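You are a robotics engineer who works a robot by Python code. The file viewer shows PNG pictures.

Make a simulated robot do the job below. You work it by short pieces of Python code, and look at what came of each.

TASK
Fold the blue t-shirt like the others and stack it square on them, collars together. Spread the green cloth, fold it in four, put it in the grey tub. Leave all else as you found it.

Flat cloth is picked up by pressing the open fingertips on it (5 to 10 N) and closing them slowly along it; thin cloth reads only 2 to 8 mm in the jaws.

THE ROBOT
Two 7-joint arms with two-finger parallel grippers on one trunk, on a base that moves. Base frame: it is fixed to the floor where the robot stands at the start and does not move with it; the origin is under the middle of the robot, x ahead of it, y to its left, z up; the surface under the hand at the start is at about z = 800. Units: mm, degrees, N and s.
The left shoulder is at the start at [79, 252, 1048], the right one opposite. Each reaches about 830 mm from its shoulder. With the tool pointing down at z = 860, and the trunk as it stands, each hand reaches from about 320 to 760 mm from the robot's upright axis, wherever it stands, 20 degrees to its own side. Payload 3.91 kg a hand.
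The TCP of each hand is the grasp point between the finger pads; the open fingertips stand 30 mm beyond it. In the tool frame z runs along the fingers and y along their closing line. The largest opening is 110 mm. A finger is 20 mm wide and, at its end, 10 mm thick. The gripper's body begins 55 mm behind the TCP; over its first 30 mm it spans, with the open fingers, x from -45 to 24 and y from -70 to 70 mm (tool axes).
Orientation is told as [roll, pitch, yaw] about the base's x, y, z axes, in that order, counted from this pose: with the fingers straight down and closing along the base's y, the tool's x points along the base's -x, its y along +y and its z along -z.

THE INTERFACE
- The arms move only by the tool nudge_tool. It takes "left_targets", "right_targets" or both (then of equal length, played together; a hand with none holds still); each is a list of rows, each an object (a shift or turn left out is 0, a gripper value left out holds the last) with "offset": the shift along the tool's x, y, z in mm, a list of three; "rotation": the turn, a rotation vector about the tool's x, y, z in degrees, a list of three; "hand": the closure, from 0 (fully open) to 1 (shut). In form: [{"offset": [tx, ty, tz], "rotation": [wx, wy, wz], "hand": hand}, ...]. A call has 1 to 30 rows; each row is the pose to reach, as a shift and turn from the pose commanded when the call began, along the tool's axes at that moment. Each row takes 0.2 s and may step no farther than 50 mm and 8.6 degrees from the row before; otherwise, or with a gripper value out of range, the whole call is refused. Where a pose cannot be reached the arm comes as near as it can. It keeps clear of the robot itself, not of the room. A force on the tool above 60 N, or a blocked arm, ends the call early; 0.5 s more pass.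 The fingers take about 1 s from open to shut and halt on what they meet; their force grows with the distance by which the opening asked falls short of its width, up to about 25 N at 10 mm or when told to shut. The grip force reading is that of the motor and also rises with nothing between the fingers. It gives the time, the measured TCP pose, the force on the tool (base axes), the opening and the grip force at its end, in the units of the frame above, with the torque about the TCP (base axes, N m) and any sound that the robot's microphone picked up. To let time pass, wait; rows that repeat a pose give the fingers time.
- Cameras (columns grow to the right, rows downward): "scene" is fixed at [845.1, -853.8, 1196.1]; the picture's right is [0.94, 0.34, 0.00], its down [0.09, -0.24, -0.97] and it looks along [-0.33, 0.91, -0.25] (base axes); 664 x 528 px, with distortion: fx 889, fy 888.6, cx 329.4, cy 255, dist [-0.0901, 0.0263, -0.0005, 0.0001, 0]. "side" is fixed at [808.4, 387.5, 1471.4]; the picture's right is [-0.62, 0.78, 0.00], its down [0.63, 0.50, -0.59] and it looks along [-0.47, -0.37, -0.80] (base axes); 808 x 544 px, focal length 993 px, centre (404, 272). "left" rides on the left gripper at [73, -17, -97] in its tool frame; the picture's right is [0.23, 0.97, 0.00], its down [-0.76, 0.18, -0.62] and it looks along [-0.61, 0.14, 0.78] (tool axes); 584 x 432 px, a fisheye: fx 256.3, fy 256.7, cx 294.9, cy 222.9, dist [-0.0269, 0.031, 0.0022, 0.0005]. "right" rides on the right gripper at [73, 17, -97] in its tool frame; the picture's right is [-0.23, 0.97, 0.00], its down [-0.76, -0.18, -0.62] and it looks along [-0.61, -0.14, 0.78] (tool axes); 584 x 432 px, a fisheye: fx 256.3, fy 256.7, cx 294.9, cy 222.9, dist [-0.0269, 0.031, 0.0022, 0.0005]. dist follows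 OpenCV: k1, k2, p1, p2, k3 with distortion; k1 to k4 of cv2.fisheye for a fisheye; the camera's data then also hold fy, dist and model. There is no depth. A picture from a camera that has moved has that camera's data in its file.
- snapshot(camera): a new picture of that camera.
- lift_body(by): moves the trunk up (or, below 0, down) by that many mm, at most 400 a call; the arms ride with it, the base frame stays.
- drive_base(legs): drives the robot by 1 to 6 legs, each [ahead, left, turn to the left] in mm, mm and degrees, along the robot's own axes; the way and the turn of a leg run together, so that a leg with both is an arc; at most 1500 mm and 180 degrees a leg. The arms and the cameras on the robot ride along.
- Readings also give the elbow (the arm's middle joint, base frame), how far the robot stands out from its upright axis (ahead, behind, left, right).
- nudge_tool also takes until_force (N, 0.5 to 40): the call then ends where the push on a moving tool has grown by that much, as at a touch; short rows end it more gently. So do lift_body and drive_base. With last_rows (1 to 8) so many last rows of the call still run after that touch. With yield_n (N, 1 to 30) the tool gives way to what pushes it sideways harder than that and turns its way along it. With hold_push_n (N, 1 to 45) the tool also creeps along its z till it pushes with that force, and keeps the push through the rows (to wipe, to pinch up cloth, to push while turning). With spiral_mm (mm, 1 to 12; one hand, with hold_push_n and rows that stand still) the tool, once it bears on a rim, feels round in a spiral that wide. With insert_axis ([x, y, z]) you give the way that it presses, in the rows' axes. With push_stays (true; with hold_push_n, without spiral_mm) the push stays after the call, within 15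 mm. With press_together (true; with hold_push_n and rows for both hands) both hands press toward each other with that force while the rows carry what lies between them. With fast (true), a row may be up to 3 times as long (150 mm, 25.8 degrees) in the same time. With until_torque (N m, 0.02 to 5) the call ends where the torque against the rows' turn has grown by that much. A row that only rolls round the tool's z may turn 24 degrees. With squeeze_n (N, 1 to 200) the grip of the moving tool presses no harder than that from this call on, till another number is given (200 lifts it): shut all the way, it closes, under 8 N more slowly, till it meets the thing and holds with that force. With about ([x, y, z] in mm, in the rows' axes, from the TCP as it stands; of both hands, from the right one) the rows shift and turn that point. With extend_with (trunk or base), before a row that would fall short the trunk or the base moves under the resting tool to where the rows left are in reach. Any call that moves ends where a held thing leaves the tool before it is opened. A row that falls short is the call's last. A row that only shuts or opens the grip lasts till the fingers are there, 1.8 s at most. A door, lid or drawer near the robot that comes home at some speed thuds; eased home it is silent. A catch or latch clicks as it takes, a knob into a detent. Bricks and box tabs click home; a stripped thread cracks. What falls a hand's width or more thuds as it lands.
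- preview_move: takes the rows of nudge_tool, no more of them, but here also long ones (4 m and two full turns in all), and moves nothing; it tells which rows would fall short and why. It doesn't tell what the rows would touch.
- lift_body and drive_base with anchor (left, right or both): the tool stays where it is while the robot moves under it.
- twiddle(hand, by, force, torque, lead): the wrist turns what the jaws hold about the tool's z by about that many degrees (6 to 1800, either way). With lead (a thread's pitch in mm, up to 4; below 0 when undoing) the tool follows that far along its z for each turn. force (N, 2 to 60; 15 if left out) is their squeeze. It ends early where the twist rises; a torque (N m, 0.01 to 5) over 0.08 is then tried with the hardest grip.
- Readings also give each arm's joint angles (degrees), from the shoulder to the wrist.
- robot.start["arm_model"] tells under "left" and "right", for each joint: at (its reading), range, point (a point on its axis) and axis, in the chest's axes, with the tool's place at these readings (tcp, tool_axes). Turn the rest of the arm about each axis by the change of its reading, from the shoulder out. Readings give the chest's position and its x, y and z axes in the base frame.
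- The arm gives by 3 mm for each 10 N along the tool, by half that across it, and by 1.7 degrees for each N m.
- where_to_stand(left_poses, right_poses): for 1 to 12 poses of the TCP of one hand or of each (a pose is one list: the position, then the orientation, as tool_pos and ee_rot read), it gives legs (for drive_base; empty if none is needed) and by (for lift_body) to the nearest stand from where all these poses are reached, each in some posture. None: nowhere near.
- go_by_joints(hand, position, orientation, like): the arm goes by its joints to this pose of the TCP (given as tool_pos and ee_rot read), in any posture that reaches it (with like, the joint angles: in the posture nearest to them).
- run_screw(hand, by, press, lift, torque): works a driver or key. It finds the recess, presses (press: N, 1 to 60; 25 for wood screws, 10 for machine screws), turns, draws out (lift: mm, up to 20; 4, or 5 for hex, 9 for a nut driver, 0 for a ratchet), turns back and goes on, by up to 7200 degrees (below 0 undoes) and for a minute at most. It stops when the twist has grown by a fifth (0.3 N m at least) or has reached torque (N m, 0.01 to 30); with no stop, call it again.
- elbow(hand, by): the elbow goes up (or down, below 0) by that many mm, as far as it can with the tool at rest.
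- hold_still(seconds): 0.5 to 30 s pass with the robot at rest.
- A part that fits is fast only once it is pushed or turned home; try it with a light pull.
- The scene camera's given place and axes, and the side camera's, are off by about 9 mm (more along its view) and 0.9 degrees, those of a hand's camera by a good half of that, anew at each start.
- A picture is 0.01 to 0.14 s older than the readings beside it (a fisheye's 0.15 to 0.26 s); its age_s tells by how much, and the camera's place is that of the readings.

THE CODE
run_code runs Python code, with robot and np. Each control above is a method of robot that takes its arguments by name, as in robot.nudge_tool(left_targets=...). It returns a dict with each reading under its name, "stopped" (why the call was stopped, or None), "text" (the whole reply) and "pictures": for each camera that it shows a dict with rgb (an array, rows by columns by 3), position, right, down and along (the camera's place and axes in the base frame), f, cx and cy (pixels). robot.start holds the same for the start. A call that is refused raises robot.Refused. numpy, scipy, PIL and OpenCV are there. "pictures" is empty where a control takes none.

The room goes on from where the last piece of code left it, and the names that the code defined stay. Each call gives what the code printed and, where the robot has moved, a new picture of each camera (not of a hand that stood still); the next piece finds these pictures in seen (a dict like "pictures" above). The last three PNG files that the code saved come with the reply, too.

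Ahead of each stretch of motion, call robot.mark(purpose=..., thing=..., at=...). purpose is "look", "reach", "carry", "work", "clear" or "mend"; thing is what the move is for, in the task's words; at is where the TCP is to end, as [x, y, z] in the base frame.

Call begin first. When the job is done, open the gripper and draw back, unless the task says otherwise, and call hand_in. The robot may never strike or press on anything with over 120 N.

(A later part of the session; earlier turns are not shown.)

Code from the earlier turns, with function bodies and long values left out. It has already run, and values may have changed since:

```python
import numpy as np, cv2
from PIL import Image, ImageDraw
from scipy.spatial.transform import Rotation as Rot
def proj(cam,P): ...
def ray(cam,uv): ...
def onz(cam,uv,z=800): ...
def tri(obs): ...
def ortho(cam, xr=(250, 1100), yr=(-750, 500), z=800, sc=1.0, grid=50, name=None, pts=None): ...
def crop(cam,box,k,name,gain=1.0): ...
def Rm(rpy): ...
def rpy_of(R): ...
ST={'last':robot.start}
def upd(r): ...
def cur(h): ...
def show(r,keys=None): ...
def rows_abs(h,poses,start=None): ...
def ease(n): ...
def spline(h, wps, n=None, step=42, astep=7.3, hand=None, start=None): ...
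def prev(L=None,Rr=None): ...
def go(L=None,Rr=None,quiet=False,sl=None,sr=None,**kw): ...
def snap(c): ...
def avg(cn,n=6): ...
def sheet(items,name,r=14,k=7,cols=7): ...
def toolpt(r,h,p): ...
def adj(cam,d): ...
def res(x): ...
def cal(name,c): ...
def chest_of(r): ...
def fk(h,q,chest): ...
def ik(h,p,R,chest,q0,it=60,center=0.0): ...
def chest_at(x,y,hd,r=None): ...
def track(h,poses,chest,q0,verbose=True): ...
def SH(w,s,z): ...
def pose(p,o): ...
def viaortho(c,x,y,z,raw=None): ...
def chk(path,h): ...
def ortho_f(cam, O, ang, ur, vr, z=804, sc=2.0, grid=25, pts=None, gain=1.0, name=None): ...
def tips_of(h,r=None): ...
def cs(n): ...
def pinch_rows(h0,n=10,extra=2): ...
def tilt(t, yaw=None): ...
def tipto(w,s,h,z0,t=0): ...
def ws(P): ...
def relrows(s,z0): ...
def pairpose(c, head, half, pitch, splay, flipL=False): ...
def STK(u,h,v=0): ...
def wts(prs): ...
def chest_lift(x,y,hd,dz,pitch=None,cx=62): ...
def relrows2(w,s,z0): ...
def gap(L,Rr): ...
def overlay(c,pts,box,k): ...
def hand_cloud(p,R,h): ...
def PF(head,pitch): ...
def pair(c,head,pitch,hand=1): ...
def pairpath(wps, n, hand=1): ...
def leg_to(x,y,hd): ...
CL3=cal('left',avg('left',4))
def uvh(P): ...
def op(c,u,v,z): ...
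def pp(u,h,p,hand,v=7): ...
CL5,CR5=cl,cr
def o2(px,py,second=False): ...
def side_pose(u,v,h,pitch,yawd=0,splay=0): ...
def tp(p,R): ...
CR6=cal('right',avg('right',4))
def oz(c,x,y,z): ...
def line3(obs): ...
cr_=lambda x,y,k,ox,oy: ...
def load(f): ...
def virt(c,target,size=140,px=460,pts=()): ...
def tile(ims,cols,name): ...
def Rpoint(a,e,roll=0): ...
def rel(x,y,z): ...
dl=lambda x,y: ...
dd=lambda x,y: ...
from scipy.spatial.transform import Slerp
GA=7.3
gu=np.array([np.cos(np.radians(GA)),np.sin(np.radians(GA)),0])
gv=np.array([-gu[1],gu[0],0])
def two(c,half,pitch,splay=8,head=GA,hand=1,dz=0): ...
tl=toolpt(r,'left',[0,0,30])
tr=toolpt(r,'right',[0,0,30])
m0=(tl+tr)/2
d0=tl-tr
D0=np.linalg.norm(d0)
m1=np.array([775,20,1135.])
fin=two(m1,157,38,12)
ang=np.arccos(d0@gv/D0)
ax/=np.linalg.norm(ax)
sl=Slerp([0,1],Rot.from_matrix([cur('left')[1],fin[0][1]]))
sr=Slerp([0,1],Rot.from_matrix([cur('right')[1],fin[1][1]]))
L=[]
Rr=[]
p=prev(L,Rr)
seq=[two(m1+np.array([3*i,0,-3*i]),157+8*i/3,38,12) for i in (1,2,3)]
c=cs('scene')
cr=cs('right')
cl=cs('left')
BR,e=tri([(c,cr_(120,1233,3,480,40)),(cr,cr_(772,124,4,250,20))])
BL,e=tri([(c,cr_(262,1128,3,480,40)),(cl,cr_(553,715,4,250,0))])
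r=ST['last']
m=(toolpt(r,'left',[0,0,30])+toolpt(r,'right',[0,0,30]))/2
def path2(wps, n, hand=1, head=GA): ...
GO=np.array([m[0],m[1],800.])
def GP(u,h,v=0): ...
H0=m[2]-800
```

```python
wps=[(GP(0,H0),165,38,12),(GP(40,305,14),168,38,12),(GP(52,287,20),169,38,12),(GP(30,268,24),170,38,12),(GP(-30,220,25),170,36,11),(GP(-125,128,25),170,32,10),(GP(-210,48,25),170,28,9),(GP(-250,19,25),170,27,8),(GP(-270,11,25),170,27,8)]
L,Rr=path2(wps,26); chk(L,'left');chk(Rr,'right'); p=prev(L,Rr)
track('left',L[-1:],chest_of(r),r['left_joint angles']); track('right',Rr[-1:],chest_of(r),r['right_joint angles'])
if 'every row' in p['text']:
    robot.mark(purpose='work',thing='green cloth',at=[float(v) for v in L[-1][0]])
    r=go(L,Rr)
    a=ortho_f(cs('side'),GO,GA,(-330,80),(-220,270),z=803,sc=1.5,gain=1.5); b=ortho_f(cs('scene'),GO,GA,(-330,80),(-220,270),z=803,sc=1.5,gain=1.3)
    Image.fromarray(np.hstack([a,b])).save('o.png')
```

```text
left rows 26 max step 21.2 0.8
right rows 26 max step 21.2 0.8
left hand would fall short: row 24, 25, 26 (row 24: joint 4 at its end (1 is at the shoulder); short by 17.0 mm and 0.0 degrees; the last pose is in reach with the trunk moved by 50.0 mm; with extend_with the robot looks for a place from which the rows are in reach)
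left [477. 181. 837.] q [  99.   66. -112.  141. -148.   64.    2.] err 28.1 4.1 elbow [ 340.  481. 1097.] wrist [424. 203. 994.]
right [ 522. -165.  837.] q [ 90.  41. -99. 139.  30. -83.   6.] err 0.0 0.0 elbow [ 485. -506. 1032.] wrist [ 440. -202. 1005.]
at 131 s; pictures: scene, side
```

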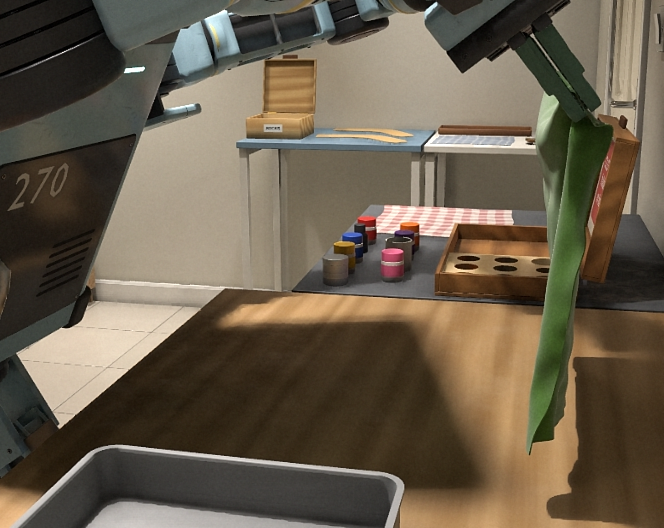

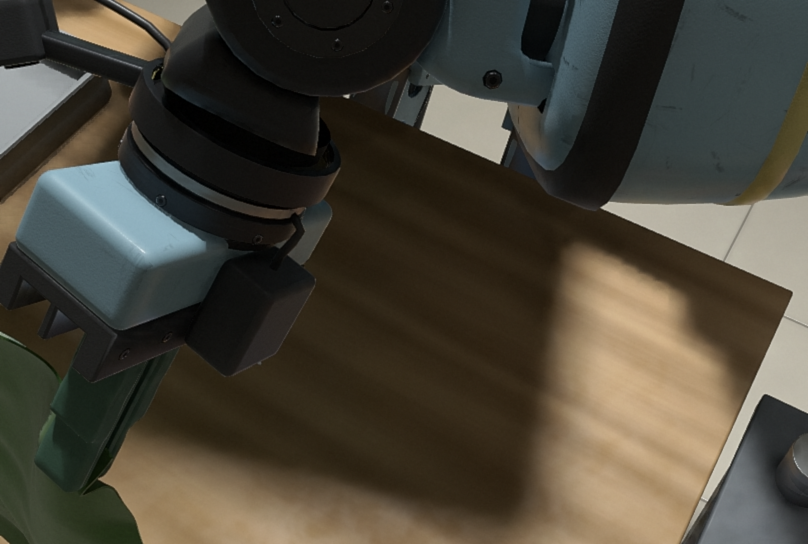

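```python
GA=2.0; gu=np.array([np.cos(np.radians(GA)),np.sin(np.radians(GA)),0]); gv=np.array([-gu[1],gu[0],0])
wps=[(GP(0,H0),165,38,12,7.3)]+[(GP(u+22,h,v),hf,p,s,hd) for u,h,v,hf,p,s,hd in [(35,306,10,168,38,12,4),(52,287,14,169,38,12,GA),(30,268,15,170,38,12,GA),(-30,220,15,170,36,11,GA),(-125,128,15,170,32,10,GA),(-210,48,15,170,28,9,GA),(-250,19,15,170,26,9,GA),(-270,11,15,170,25,9,GA)]]
L,Rr=path2(wps,26); chk(L,'left');chk(Rr,'right'); p=prev(L,Rr)
track('left',L[-1:],chest_of(r),r['left_joint angles']); track('right',Rr[-1:],chest_of(r),r['right_joint angles'])
if 'every row' in p['text']:
    robot.mark(purpose='work',thing='green cloth',at=[float(v) for v in L[-1][0]])
    r=go(L,Rr)
    a=ortho_f(cs('side'),GO,GA,(-330,100),(-220,270),z=803,sc=1.5,gain=1.5); b=ortho_f(cs('scene'),GO,GA,(-330,100),(-220,270),z=803,sc=1.5,gain=1.3)
    Image.fromarray(np.hstack([a,b])).save('o.png')
```

```text
left rows 26 max step 25.3 1.6
right rows 26 max step 22.6 1.6
every row is in reach
left [517. 200. 838.] q [ 101.   71. -110.  140. -143.   59.   -9.] err 0.0 0.0 elbow [ 317.  492. 1110.] wrist [ 437.  227. 1008.]
right [ 529. -149.  838.] q [ 91.  37. -99. 136.  34. -84.  11.] err 0.0 0.0 elbow [ 498. -486. 1033.] wrist [ 451. -182. 1008.]
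t 136.1 stopped: None
  left [516.1, 200.6, 837.6] [-25.3, 8.4, 87.9] F [-0.6, 0.2, -0.5] open 1.8 gf 25.1 J [99.3, 71.6, -107.1, 140.1, -142.9, 58.9, -10.2] el [312.9, 494.2, 1105.9]
  right [529.1, -148.5, 837.6] [-25.6, -8.3, 95.9] F [0.3, 0.2, 0.1] open 2.4 gf 11.3 J [91.6, 37.1, -98.9, 136.0, 33.5, -84.4, 11.9] el [500.2, -485.0, 1033.1]
  base [157.9, -76.2, 3.1] chest [201.0, -71.8, 1159.7] trunk [-414.0, 100.0] out [400.0, 280.0, 630.0, 500.0]
at 136 s; pictures: scene, right, left, side, o.png
```

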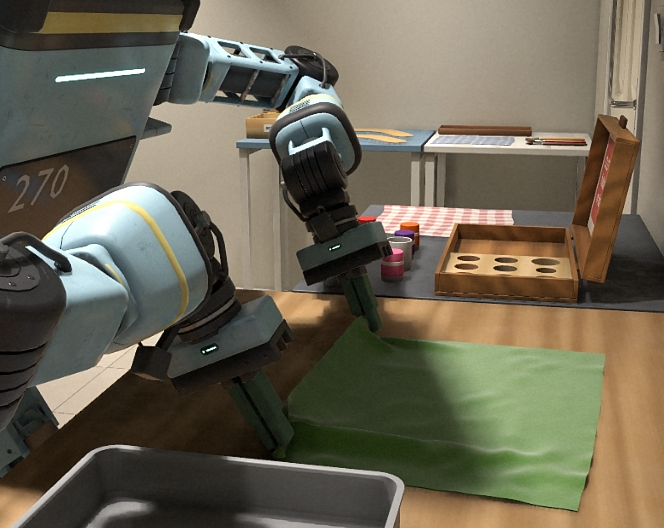

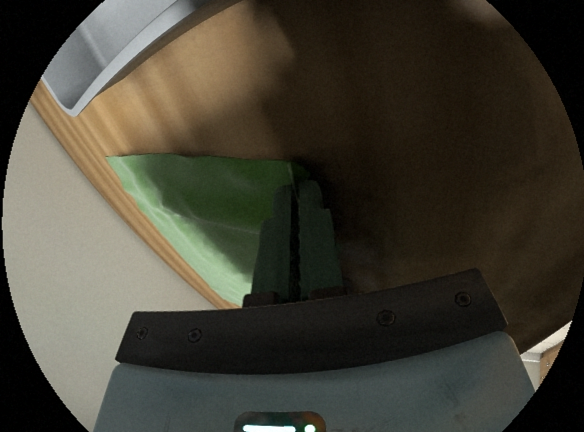

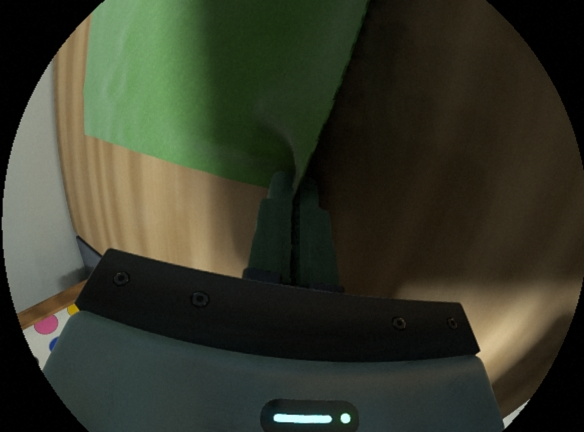

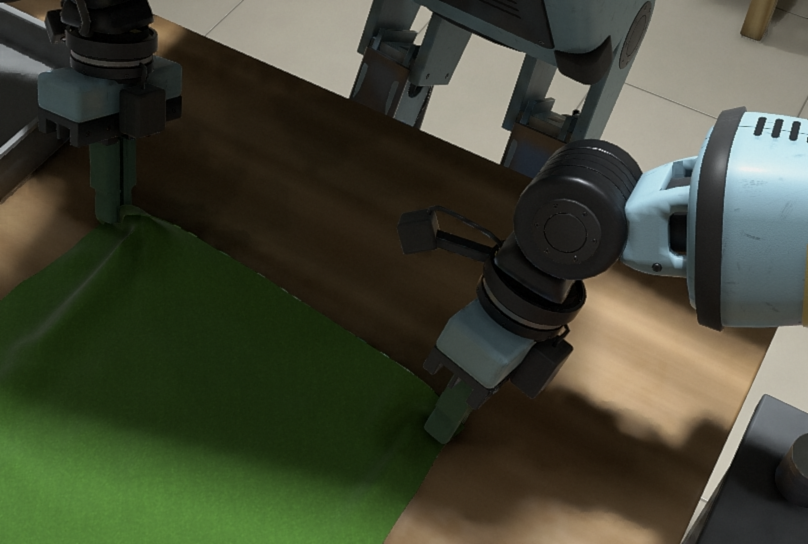

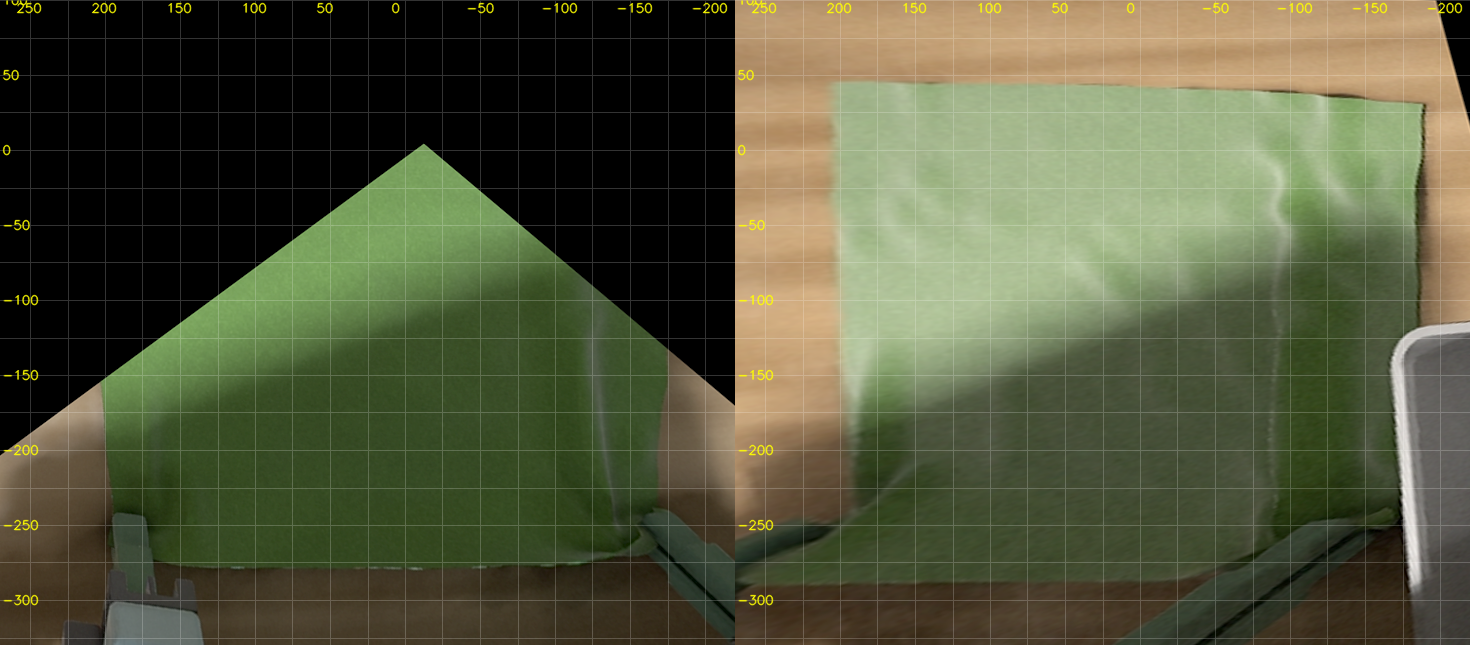

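```python
def tw(u,h,v,hf,p,s,hand): return two(GP(u,h,v),hf,p,s,GA,hand)
seq=[tw(-249,12,15,171,25,9,0.82),tw(-250,14,15,173,25,9,0.78),tw(-251,17,15,178,24,9,0.76),tw(-252,28,15,190,21,8,0.72),tw(-248,50,15,198,17,7,0.66),tw(-228,75,13,196,12,5,0.6),tw(-195,92,12,190,7,3,0.55),tw(-165,100,10,184,3,1,0.52),tw(-150,100,10,180,0,0,0.5)]
L=[s[0] for s in seq]; Rr=[s[1] for s in seq]; chk(L,'left');chk(Rr,'right'); p=prev(L,Rr)
robot.mark(purpose='clear',thing='green cloth',at=[float(v) for v in L[-1][0]])
r=go(L,Rr)
cl=cs('left'); cr=cs('right'); cd=cs('side'); c=cs('scene')
ims=[ortho_f(x,GO,GA,(-330,100),(-230,270),z=z,sc=1.4,gain=1.5) for x,z in ((cd,803),(c,803),(cl,803),(cr,799))]
tile(ims,2,'o.png')
```

```text
left rows 9 max step 40.4 5.4
right rows 9 max step 40.1 5.4
every row is in reach
t 138.8 stopped: None
  left [627.4, 203.5, 930.4] [0.3, -0.3, 92.0] F [0.1, 0.4, 0.0] open 55.8 gf 0.0 J [118.2, 50.6, -99.1, 108.0, -90.3, 83.3, -33.9] el [426.2, 432.0, 1158.0]
  right [640.3, -156.0, 929.8] [0.3, 0.2, 91.9] F [0.1, 0.0, 0.1] open 55.5 gf 0.0 J [107.5, 30.2, -85.7, 103.7, 83.8, -92.2, -15.5] el [540.0, -447.0, 1112.0]
  base [157.9, -76.2, 3.1] chest [200.7, -71.7, 1160.1] trunk [-414.0, 100.0] out [540.0, 280.0, 560.0, 460.0]
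at 139 s; pictures: scene, right, left, side, o.png
```

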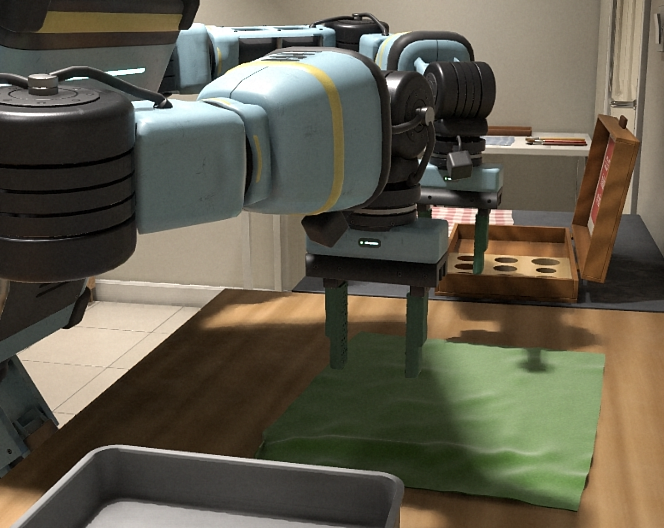

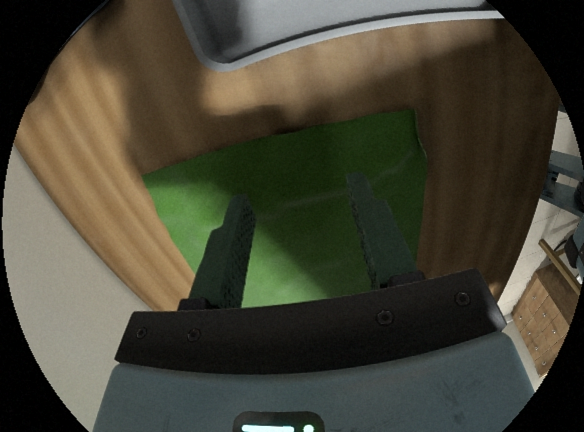

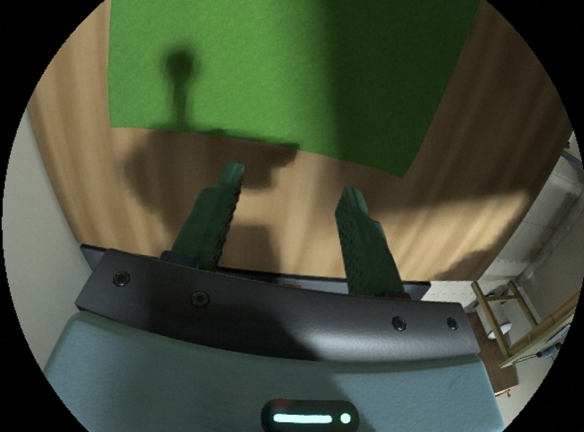

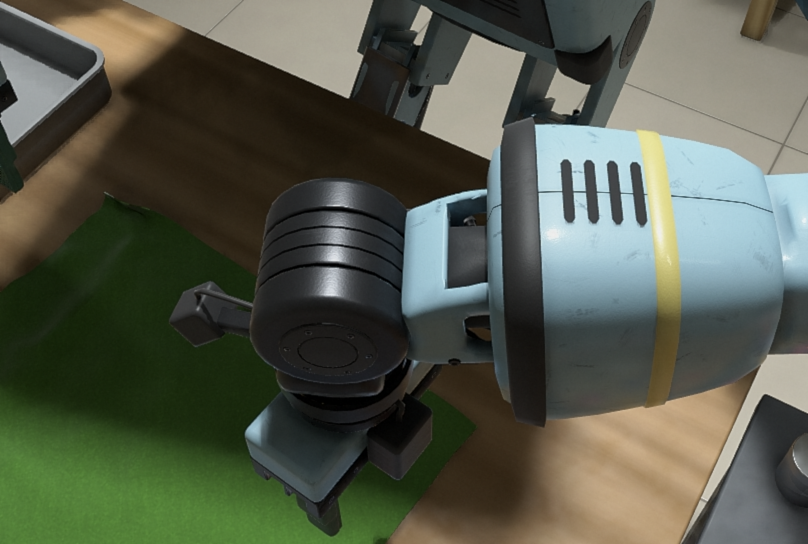

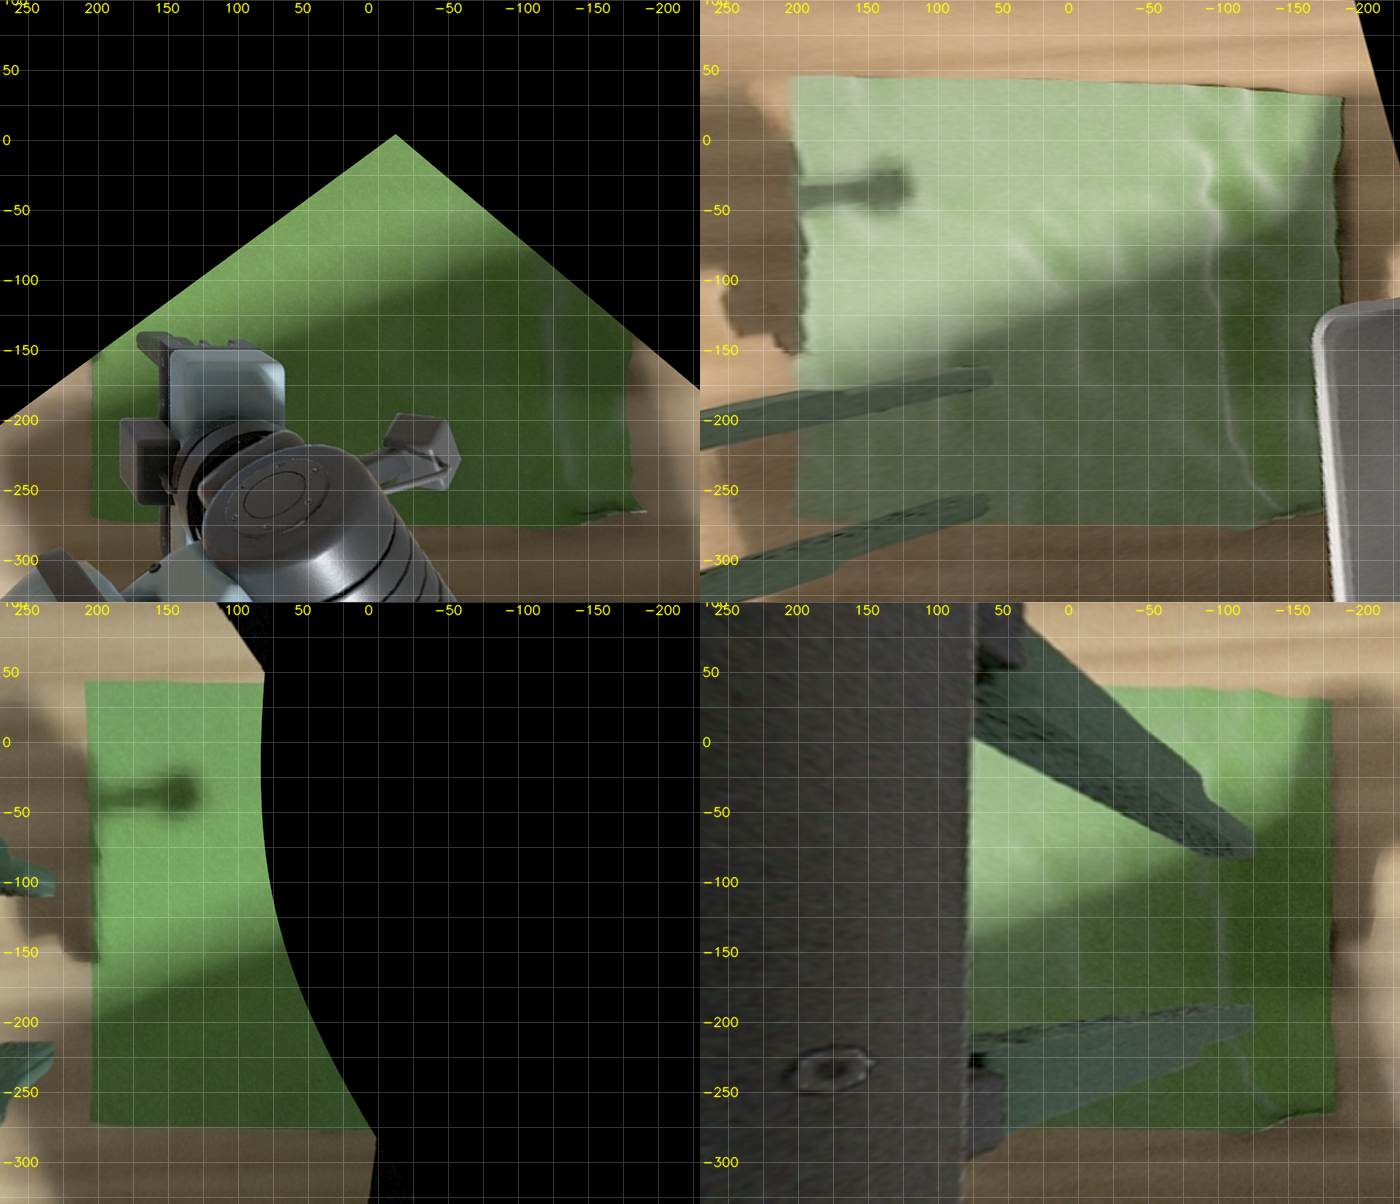

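```python
r=ST['last']
for cx,cy,hd in [(630,25,2),(650,15,17),(665,15,27)]:
    a,b=two([cx,cy,803],50,0,14,hd-90)
    print(cx,cy,hd,gap([a],[b]))
    a1,b1=two([cx,cy,900],110,0,8,hd-45); a2,b2=two([cx,cy,1000],50,0,14,hd-90)
    prev([a1,a,a2],[b1,b,b2])
    track('left',[a1,a],chest_of(r),r['left_joint angles']); track('right',[b1,b],chest_of(r),r['right_joint angles'])
ims=[ortho(x,xr=(380,760),yr=(-540,-200),z=z,sc=1.9) for x,z in ((CL3,848),(CR6,848),(CL5,848),(CR5,848))]
tile(ims,2,'o.png')
```

```text
630 25 2 [18]
every row is in reach
left [708. 109. 930.] q [115.  30. -95.  81. -82.  84. -85.] err 0.0 0.0 elbow [ 500.  337. 1146.] wrist [ 726.  128. 1118.]
left [687.  27. 832.] q [ 105.   13.  -98.   67.  -84.   85. -128.] err 0.0 0.0 elbow [ 527.  246. 1090.] wrist [ 733.   29. 1016.]
right [552. -59. 930.] q [104.  19. -85. 116.  75. -91.  52.] err 0.0 0.0 elbow [ 555. -385. 1091.] wrist [ 534.  -78. 1118.]
right [573.  23. 832.] q [ 94.   2. -92.  96.  54. -91.  96.] err 0.0 0.0 elbow [ 541. -287. 1028.] wrist [ 527.   21. 1016.]
650 15 17 [18]
every row is in reach
left [704. 116. 930.] q [115.  32. -95.  85. -82.  82. -70.] err 0.0 0.0 elbow [ 493.  350. 1146.] wrist [ 716.  139. 1118.]
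left [705.  32. 832.] q [ 105.   13.  -97.   63.  -82.   83. -117.] err 0.0 0.0 elbow [ 526.  247. 1088.] wrist [ 749.   45. 1016.]
right [596. -86. 930.] q [105.  24. -84. 111.  78. -88.  27.] err 0.0 0.0 elbow [ 549. -415. 1096.] wrist [ 584. -109. 1118.]
right [595.  -2. 832.] q [ 94.   8. -90.  99.  55. -87.  77.] err 0.0 0.0 elbow [ 544. -323. 1029.] wrist [ 551.  -15. 1016.]
665 15 27 [18]
every row is in reach
left [700. 124. 930.] q [115.  35. -95.  87. -83.  80. -60.] err 0.0 0.0 elbow [ 486.  361. 1147.] wrist [ 709.  149. 1118.]
left [716.  41. 832.] q [ 105.   14.  -96.   62.  -82.   82. -110.] err 0.0 0.0 elbow [ 525.  252. 1087.] wrist [ 757.   62. 1016.]
right [630. -94. 930.] q [105.  25. -83. 104.  80. -86.  10.] err 0.0 0.0 elbow [ 548. -418. 1099.] wrist [ 622. -119. 1118.]
right [614. -11. 832.] q [ 94.  11. -90.  98.  56. -83.  64.] err 0.0 0.0 elbow [ 544. -339. 1032.] wrist [ 573.  -32. 1016.]
at 139 s; pictures: scene, side, o.png
```

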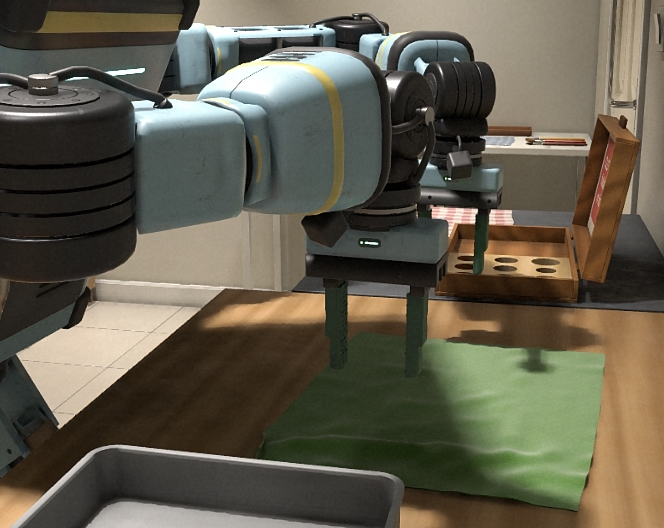

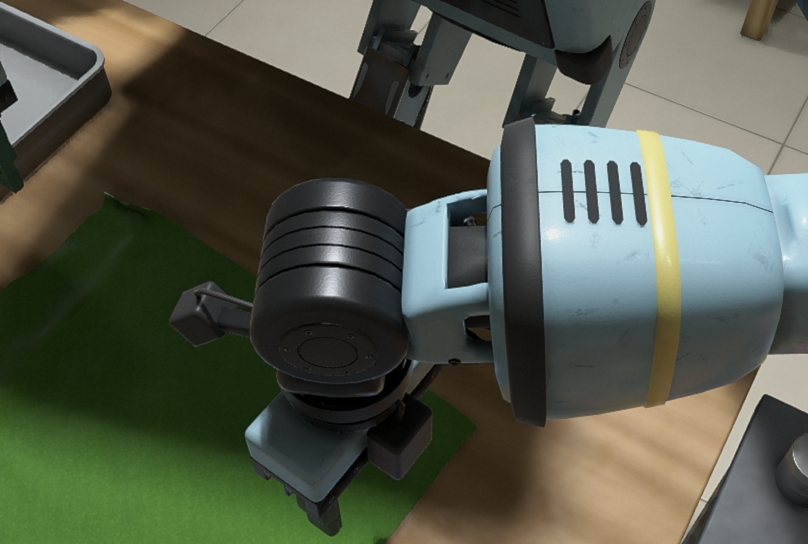

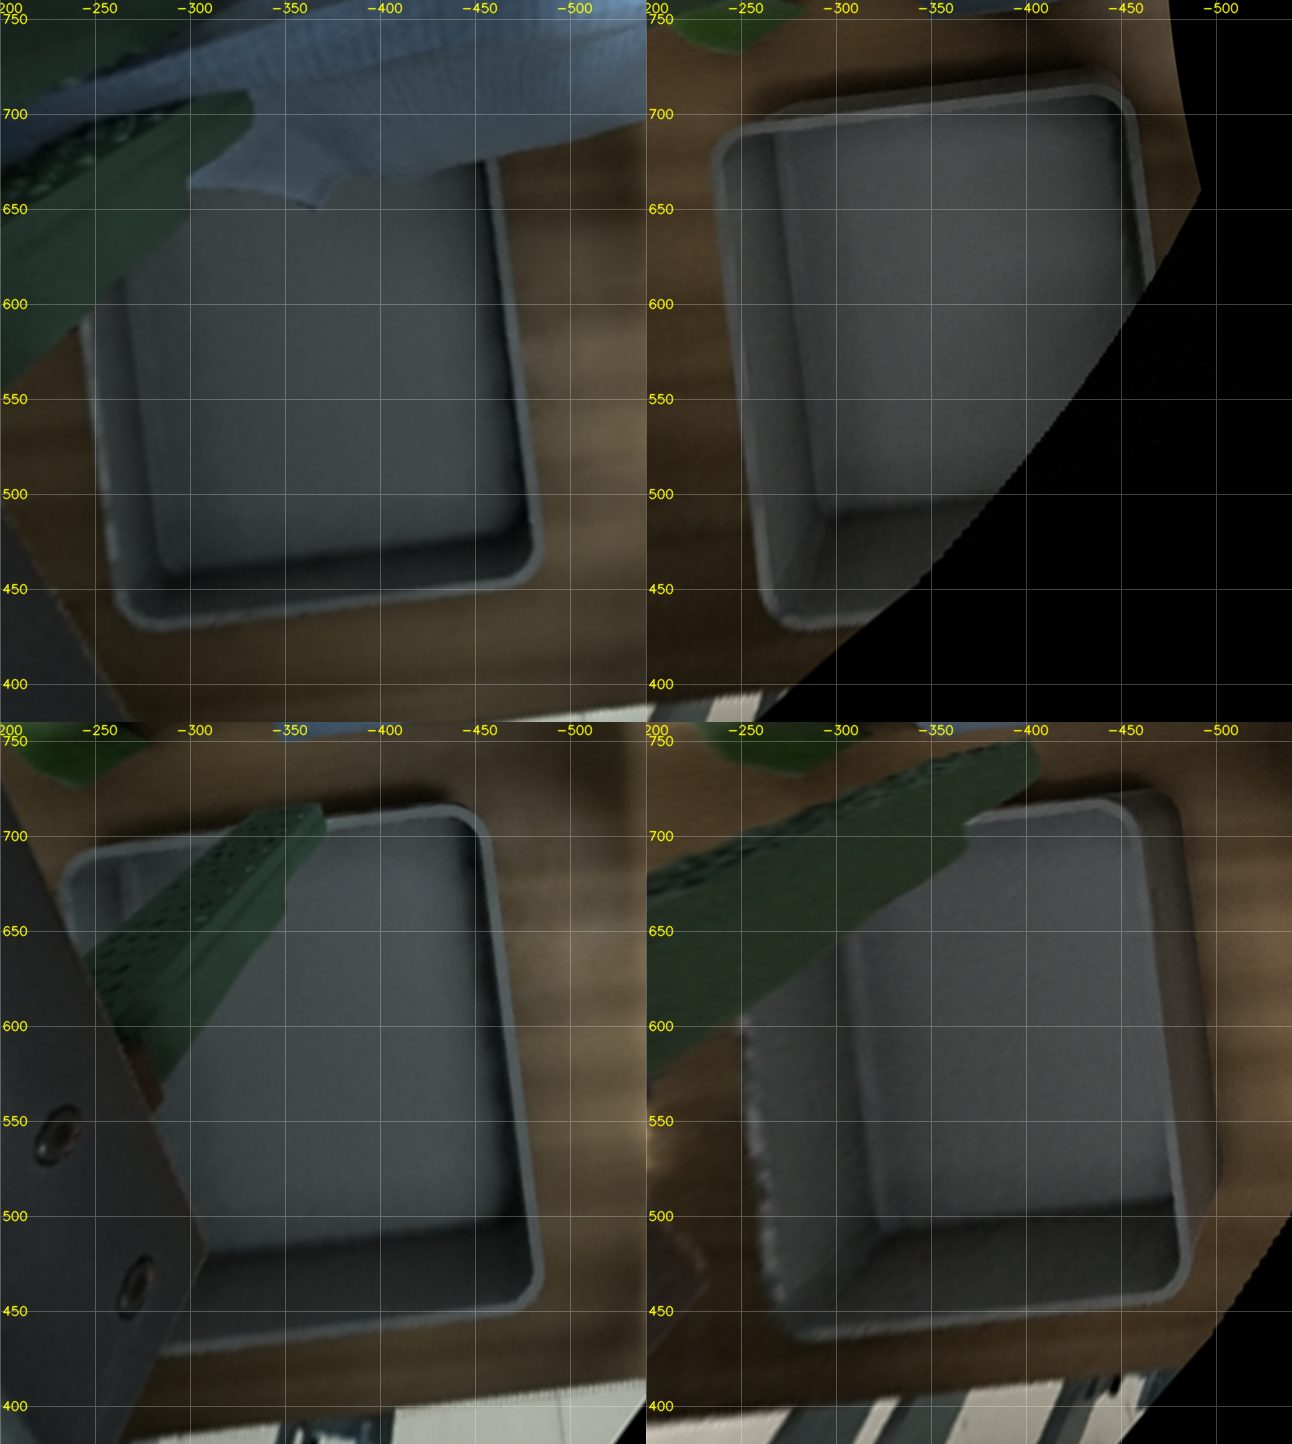

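```python
YG=GA+90; HF=1-50/110
pL=GP(-114.5,0,188); pR=GP(-121.5,0,-164)
L=spline('left',[tp(pL+[0,0,45],[0,0,YG]),tp(pL+[0,0,11],[0,0,YG])],n=5,hand=HF)
Rr=spline('right',[tp(pR+[0,0,42],[0,0,YG]),tp(pR+[0,0,7],[0,0,YG])],n=5,hand=HF)
robot.mark(purpose='reach',thing='green cloth',at=[float(v) for v in L[-1][0]])
r=go(L,Rr,quiet=True)
cl=cs('left'); cr=cs('right')
a=ortho_f(cl,GO,GA,(-320,80),(100,250),z=803,sc=2.2,gain=1.5,pts=tips_of('left')); b=ortho_f(cr,GO,GA,(-320,80),(-230,-80),z=799,sc=2.2,gain=1.5,pts=tips_of('right'))
Image.fromarray(np.hstack([a,b])).save('o.png'); show(r)
```

```text
t 140.2 stopped: None
  left [663.9, 202.9, 841.2] [-0.3, 0.1, 92.0] F [0.1, 0.2, 0.2] open 49.8 gf 0.1 J [108.9, 44.6, -101.7, 95.8, -96.6, 74.1, -38.7] el [448.0, 407.9, 1117.0]
  right [669.0, -148.5, 836.1] [-0.3, 0.2, 92.0] F [0.0, 0.1, 0.2] open 50.4 gf 0.0 J [100.2, 26.2, -91.0, 92.7, 75.7, -83.2, -21.3] el [540.1, -424.9, 1069.8]
  base [157.9, -76.2, 3.1] chest [200.6, -71.7, 1160.4] trunk [-414.0, 100.0] out [570.0, 280.0, 540.0, 440.0]
at 140 s; pictures: scene, right, left, side, o.png
```

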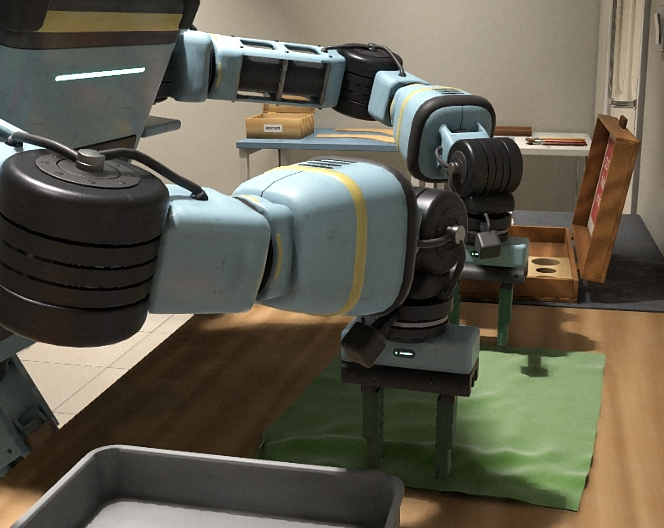

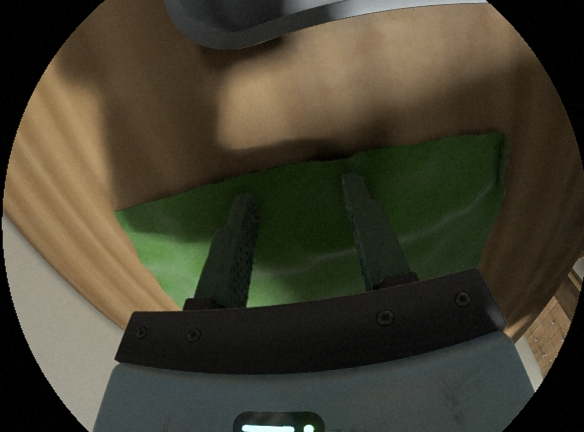

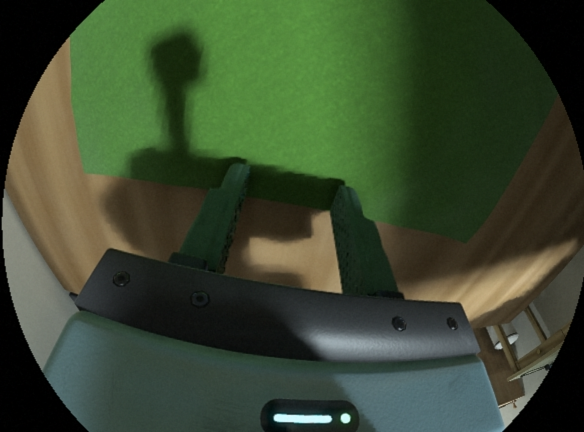

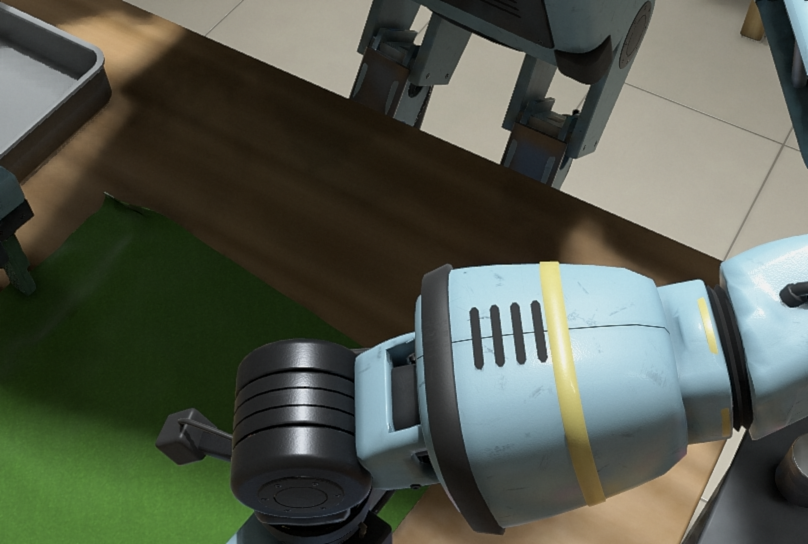

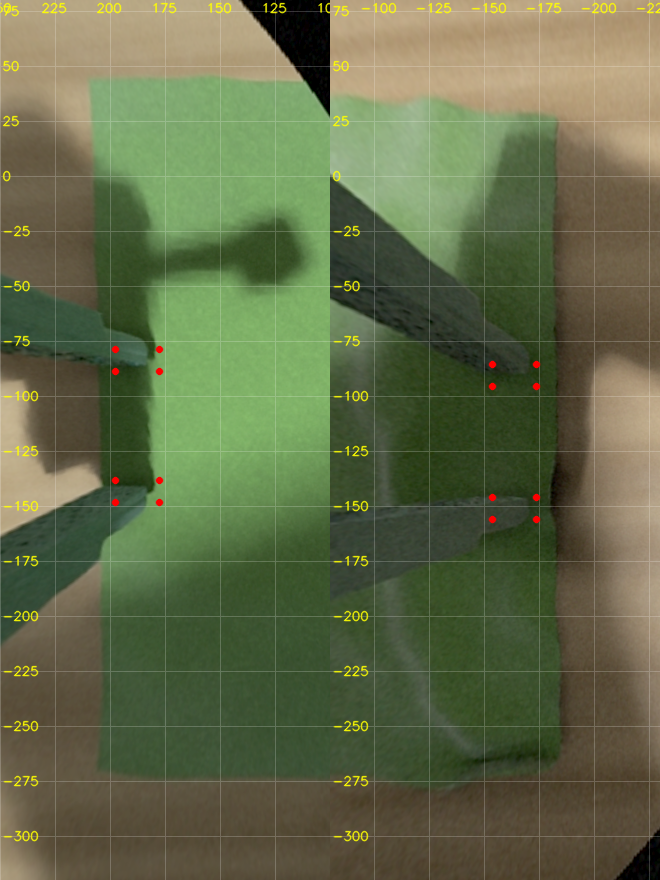

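```python
pL=GP(-113.5,0,189); pR=GP(-127,0,-165)
r=go([tp(pL+[0,0,5],[0,0,YG])+(HF,)]*5,[tp(pR+[0,0,1],[0,0,YG])+(HF,)]*5,hold_push_n=7)
if min(r['left_ft_force'][2],r['right_ft_force'][2])>3.5:
    rows=pinch_rows(HF,4,1)
    r=upd(robot.nudge_tool(left_targets=rows,right_targets=rows,hold_push_n=7)); show(r)
```

```text
t 141.5 stopped: None
  left [663.4, 203.8, 833.0] [-0.2, 0.2, 92.0] F [-0.9, 1.3, 7.9] open 49.8 gf 0.1 J [107.8, 44.4, -101.7, 94.9, -97.0, 73.4, -39.1] el [448.0, 407.1, 1112.1]
  right [661.9, -150.3, 827.0] [0.0, -0.2, 92.0] F [0.1, -0.5, 6.7] open 50.4 gf 0.1 J [99.0, 26.7, -91.2, 93.5, 74.9, -82.4, -20.9] el [537.0, -429.0, 1063.9]
  base [157.9, -76.2, 3.1] chest [199.4, -71.9, 1160.6] trunk [-414.0, 100.0] out [570.0, 290.0, 540.0, 440.0]
t 146.2 stopped: None
  left [664.3, 203.8, 832.8] [-0.3, 0.1, 92.1] F [-0.3, -0.1, 8.7] open 2.7 gf 25.2 J [107.8, 44.3, -101.6, 94.9, -97.2, 73.5, -39.0] el [449.1, 405.9, 1111.9]
  right [662.2, -149.9, 827.1] [-0.1, -0.1, 92.0] F [0.2, 0.1, 5.3] open 9.9 gf 23.5 J [98.9, 26.7, -91.0, 93.6, 74.7, -82.5, -20.8] el [536.8, -428.0, 1064.0]
  base [157.9, -76.2, 3.1] chest [199.7, -71.9, 1160.6] trunk [-414.0, 100.0] out [570.0, 290.0, 540.0, 440.0]
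at 146 s; pictures: scene, right, left, side
```

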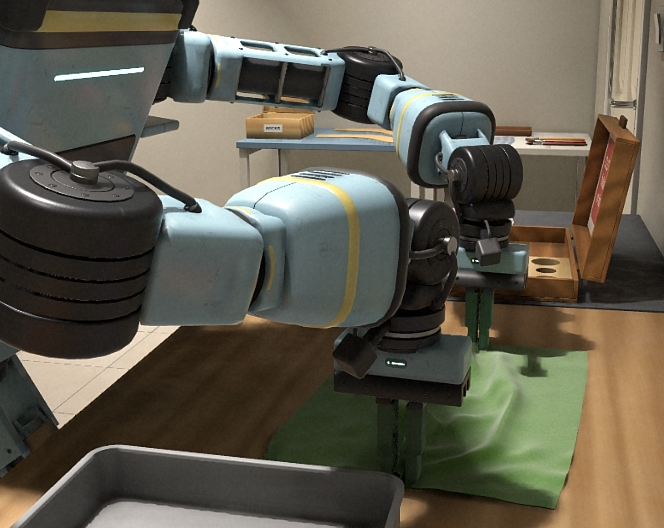

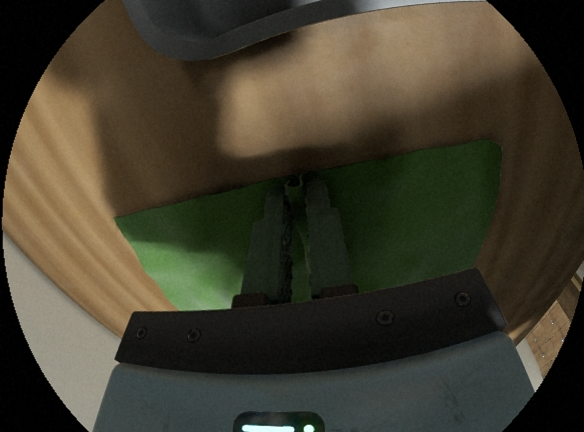

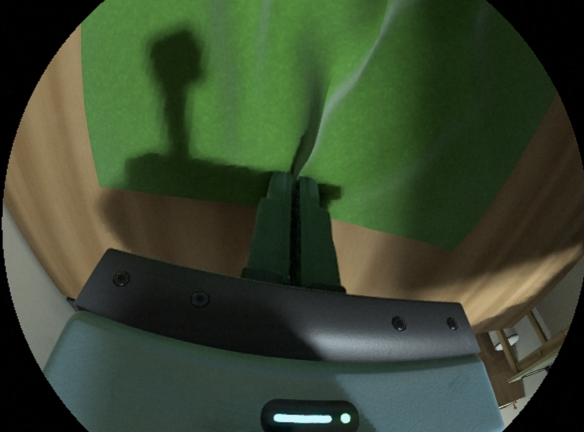

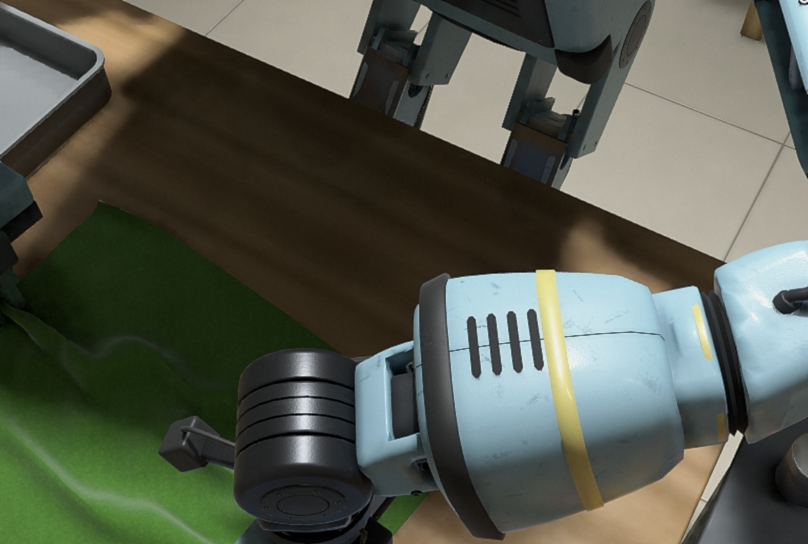

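```python
r=ST['last']; tl=toolpt(r,'left',[0,0,30]); tr=toolpt(r,'right',[0,0,30]); m=(tl+tr)/2; hf=np.linalg.norm((tl-tr)[:2])/2; hd0=np.degrees(np.arctan2(-(tl-tr)[0],(tl-tr)[1])); print(m,hf,hd0)
DZ=tr[2]-tl[2]; m[2]=tl[2]; Z0=tl[2]
# rows: centre, half, pitch, splay, heading, dz of the right
wps=[(m,hf,0,0,hd0,DZ),(m+[4,0,35],hf+1.5,1,0,hd0+0.5,DZ),(m+[30,0,110],hf+3.5,6,0,1.5,DZ),(m+[62,0,156],hf+4,12,0,3,DZ)]
L,Rr=path2(wps,10); chk(L,'left');chk(Rr,'right'); p=prev(L,Rr)
robot.mark(purpose='work',thing='green cloth',at=[float(v) for v in L[-1][0]])
r=go(L,Rr)
crop(snap('scene'),(380,150,620,520),3,'c1.png',1.5)
crop(snap('right'),(200,60,420,280),4,'c2.png',1.7)
```

```text
[663.35469634  26.9537936  799.95027415] 176.80308646245172 -0.35783405538701574
left rows 10 max step 19.4 2.3
right rows 10 max step 20.0 2.2
every row is in reach
t 148.7 stopped: None
  left [710.3, 207.4, 984.8] [-11.6, 0.1, 92.9] F [-0.3, 0.2, -0.5] open 2.7 gf 25.1 J [121.1, 46.1, -94.9, 97.3, -95.2, 81.4, -38.4] el [444.0, 413.9, 1175.9]
  right [729.7, -154.2, 978.7] [-11.6, -0.1, 92.8] F [0.0, 0.3, 0.0] open 9.9 gf 23.9 J [112.4, 27.0, -84.0, 92.0, 77.1, -89.8, -25.2] el [549.0, -429.0, 1139.9]
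  base [157.9, -76.2, 3.1] chest [200.8, -71.9, 1161.1] trunk [-414.0, 100.0] out [610.0, 280.0, 540.0, 440.0]
at 150 s; pictures: scene, right, left, side, c1.png, c2.png
```

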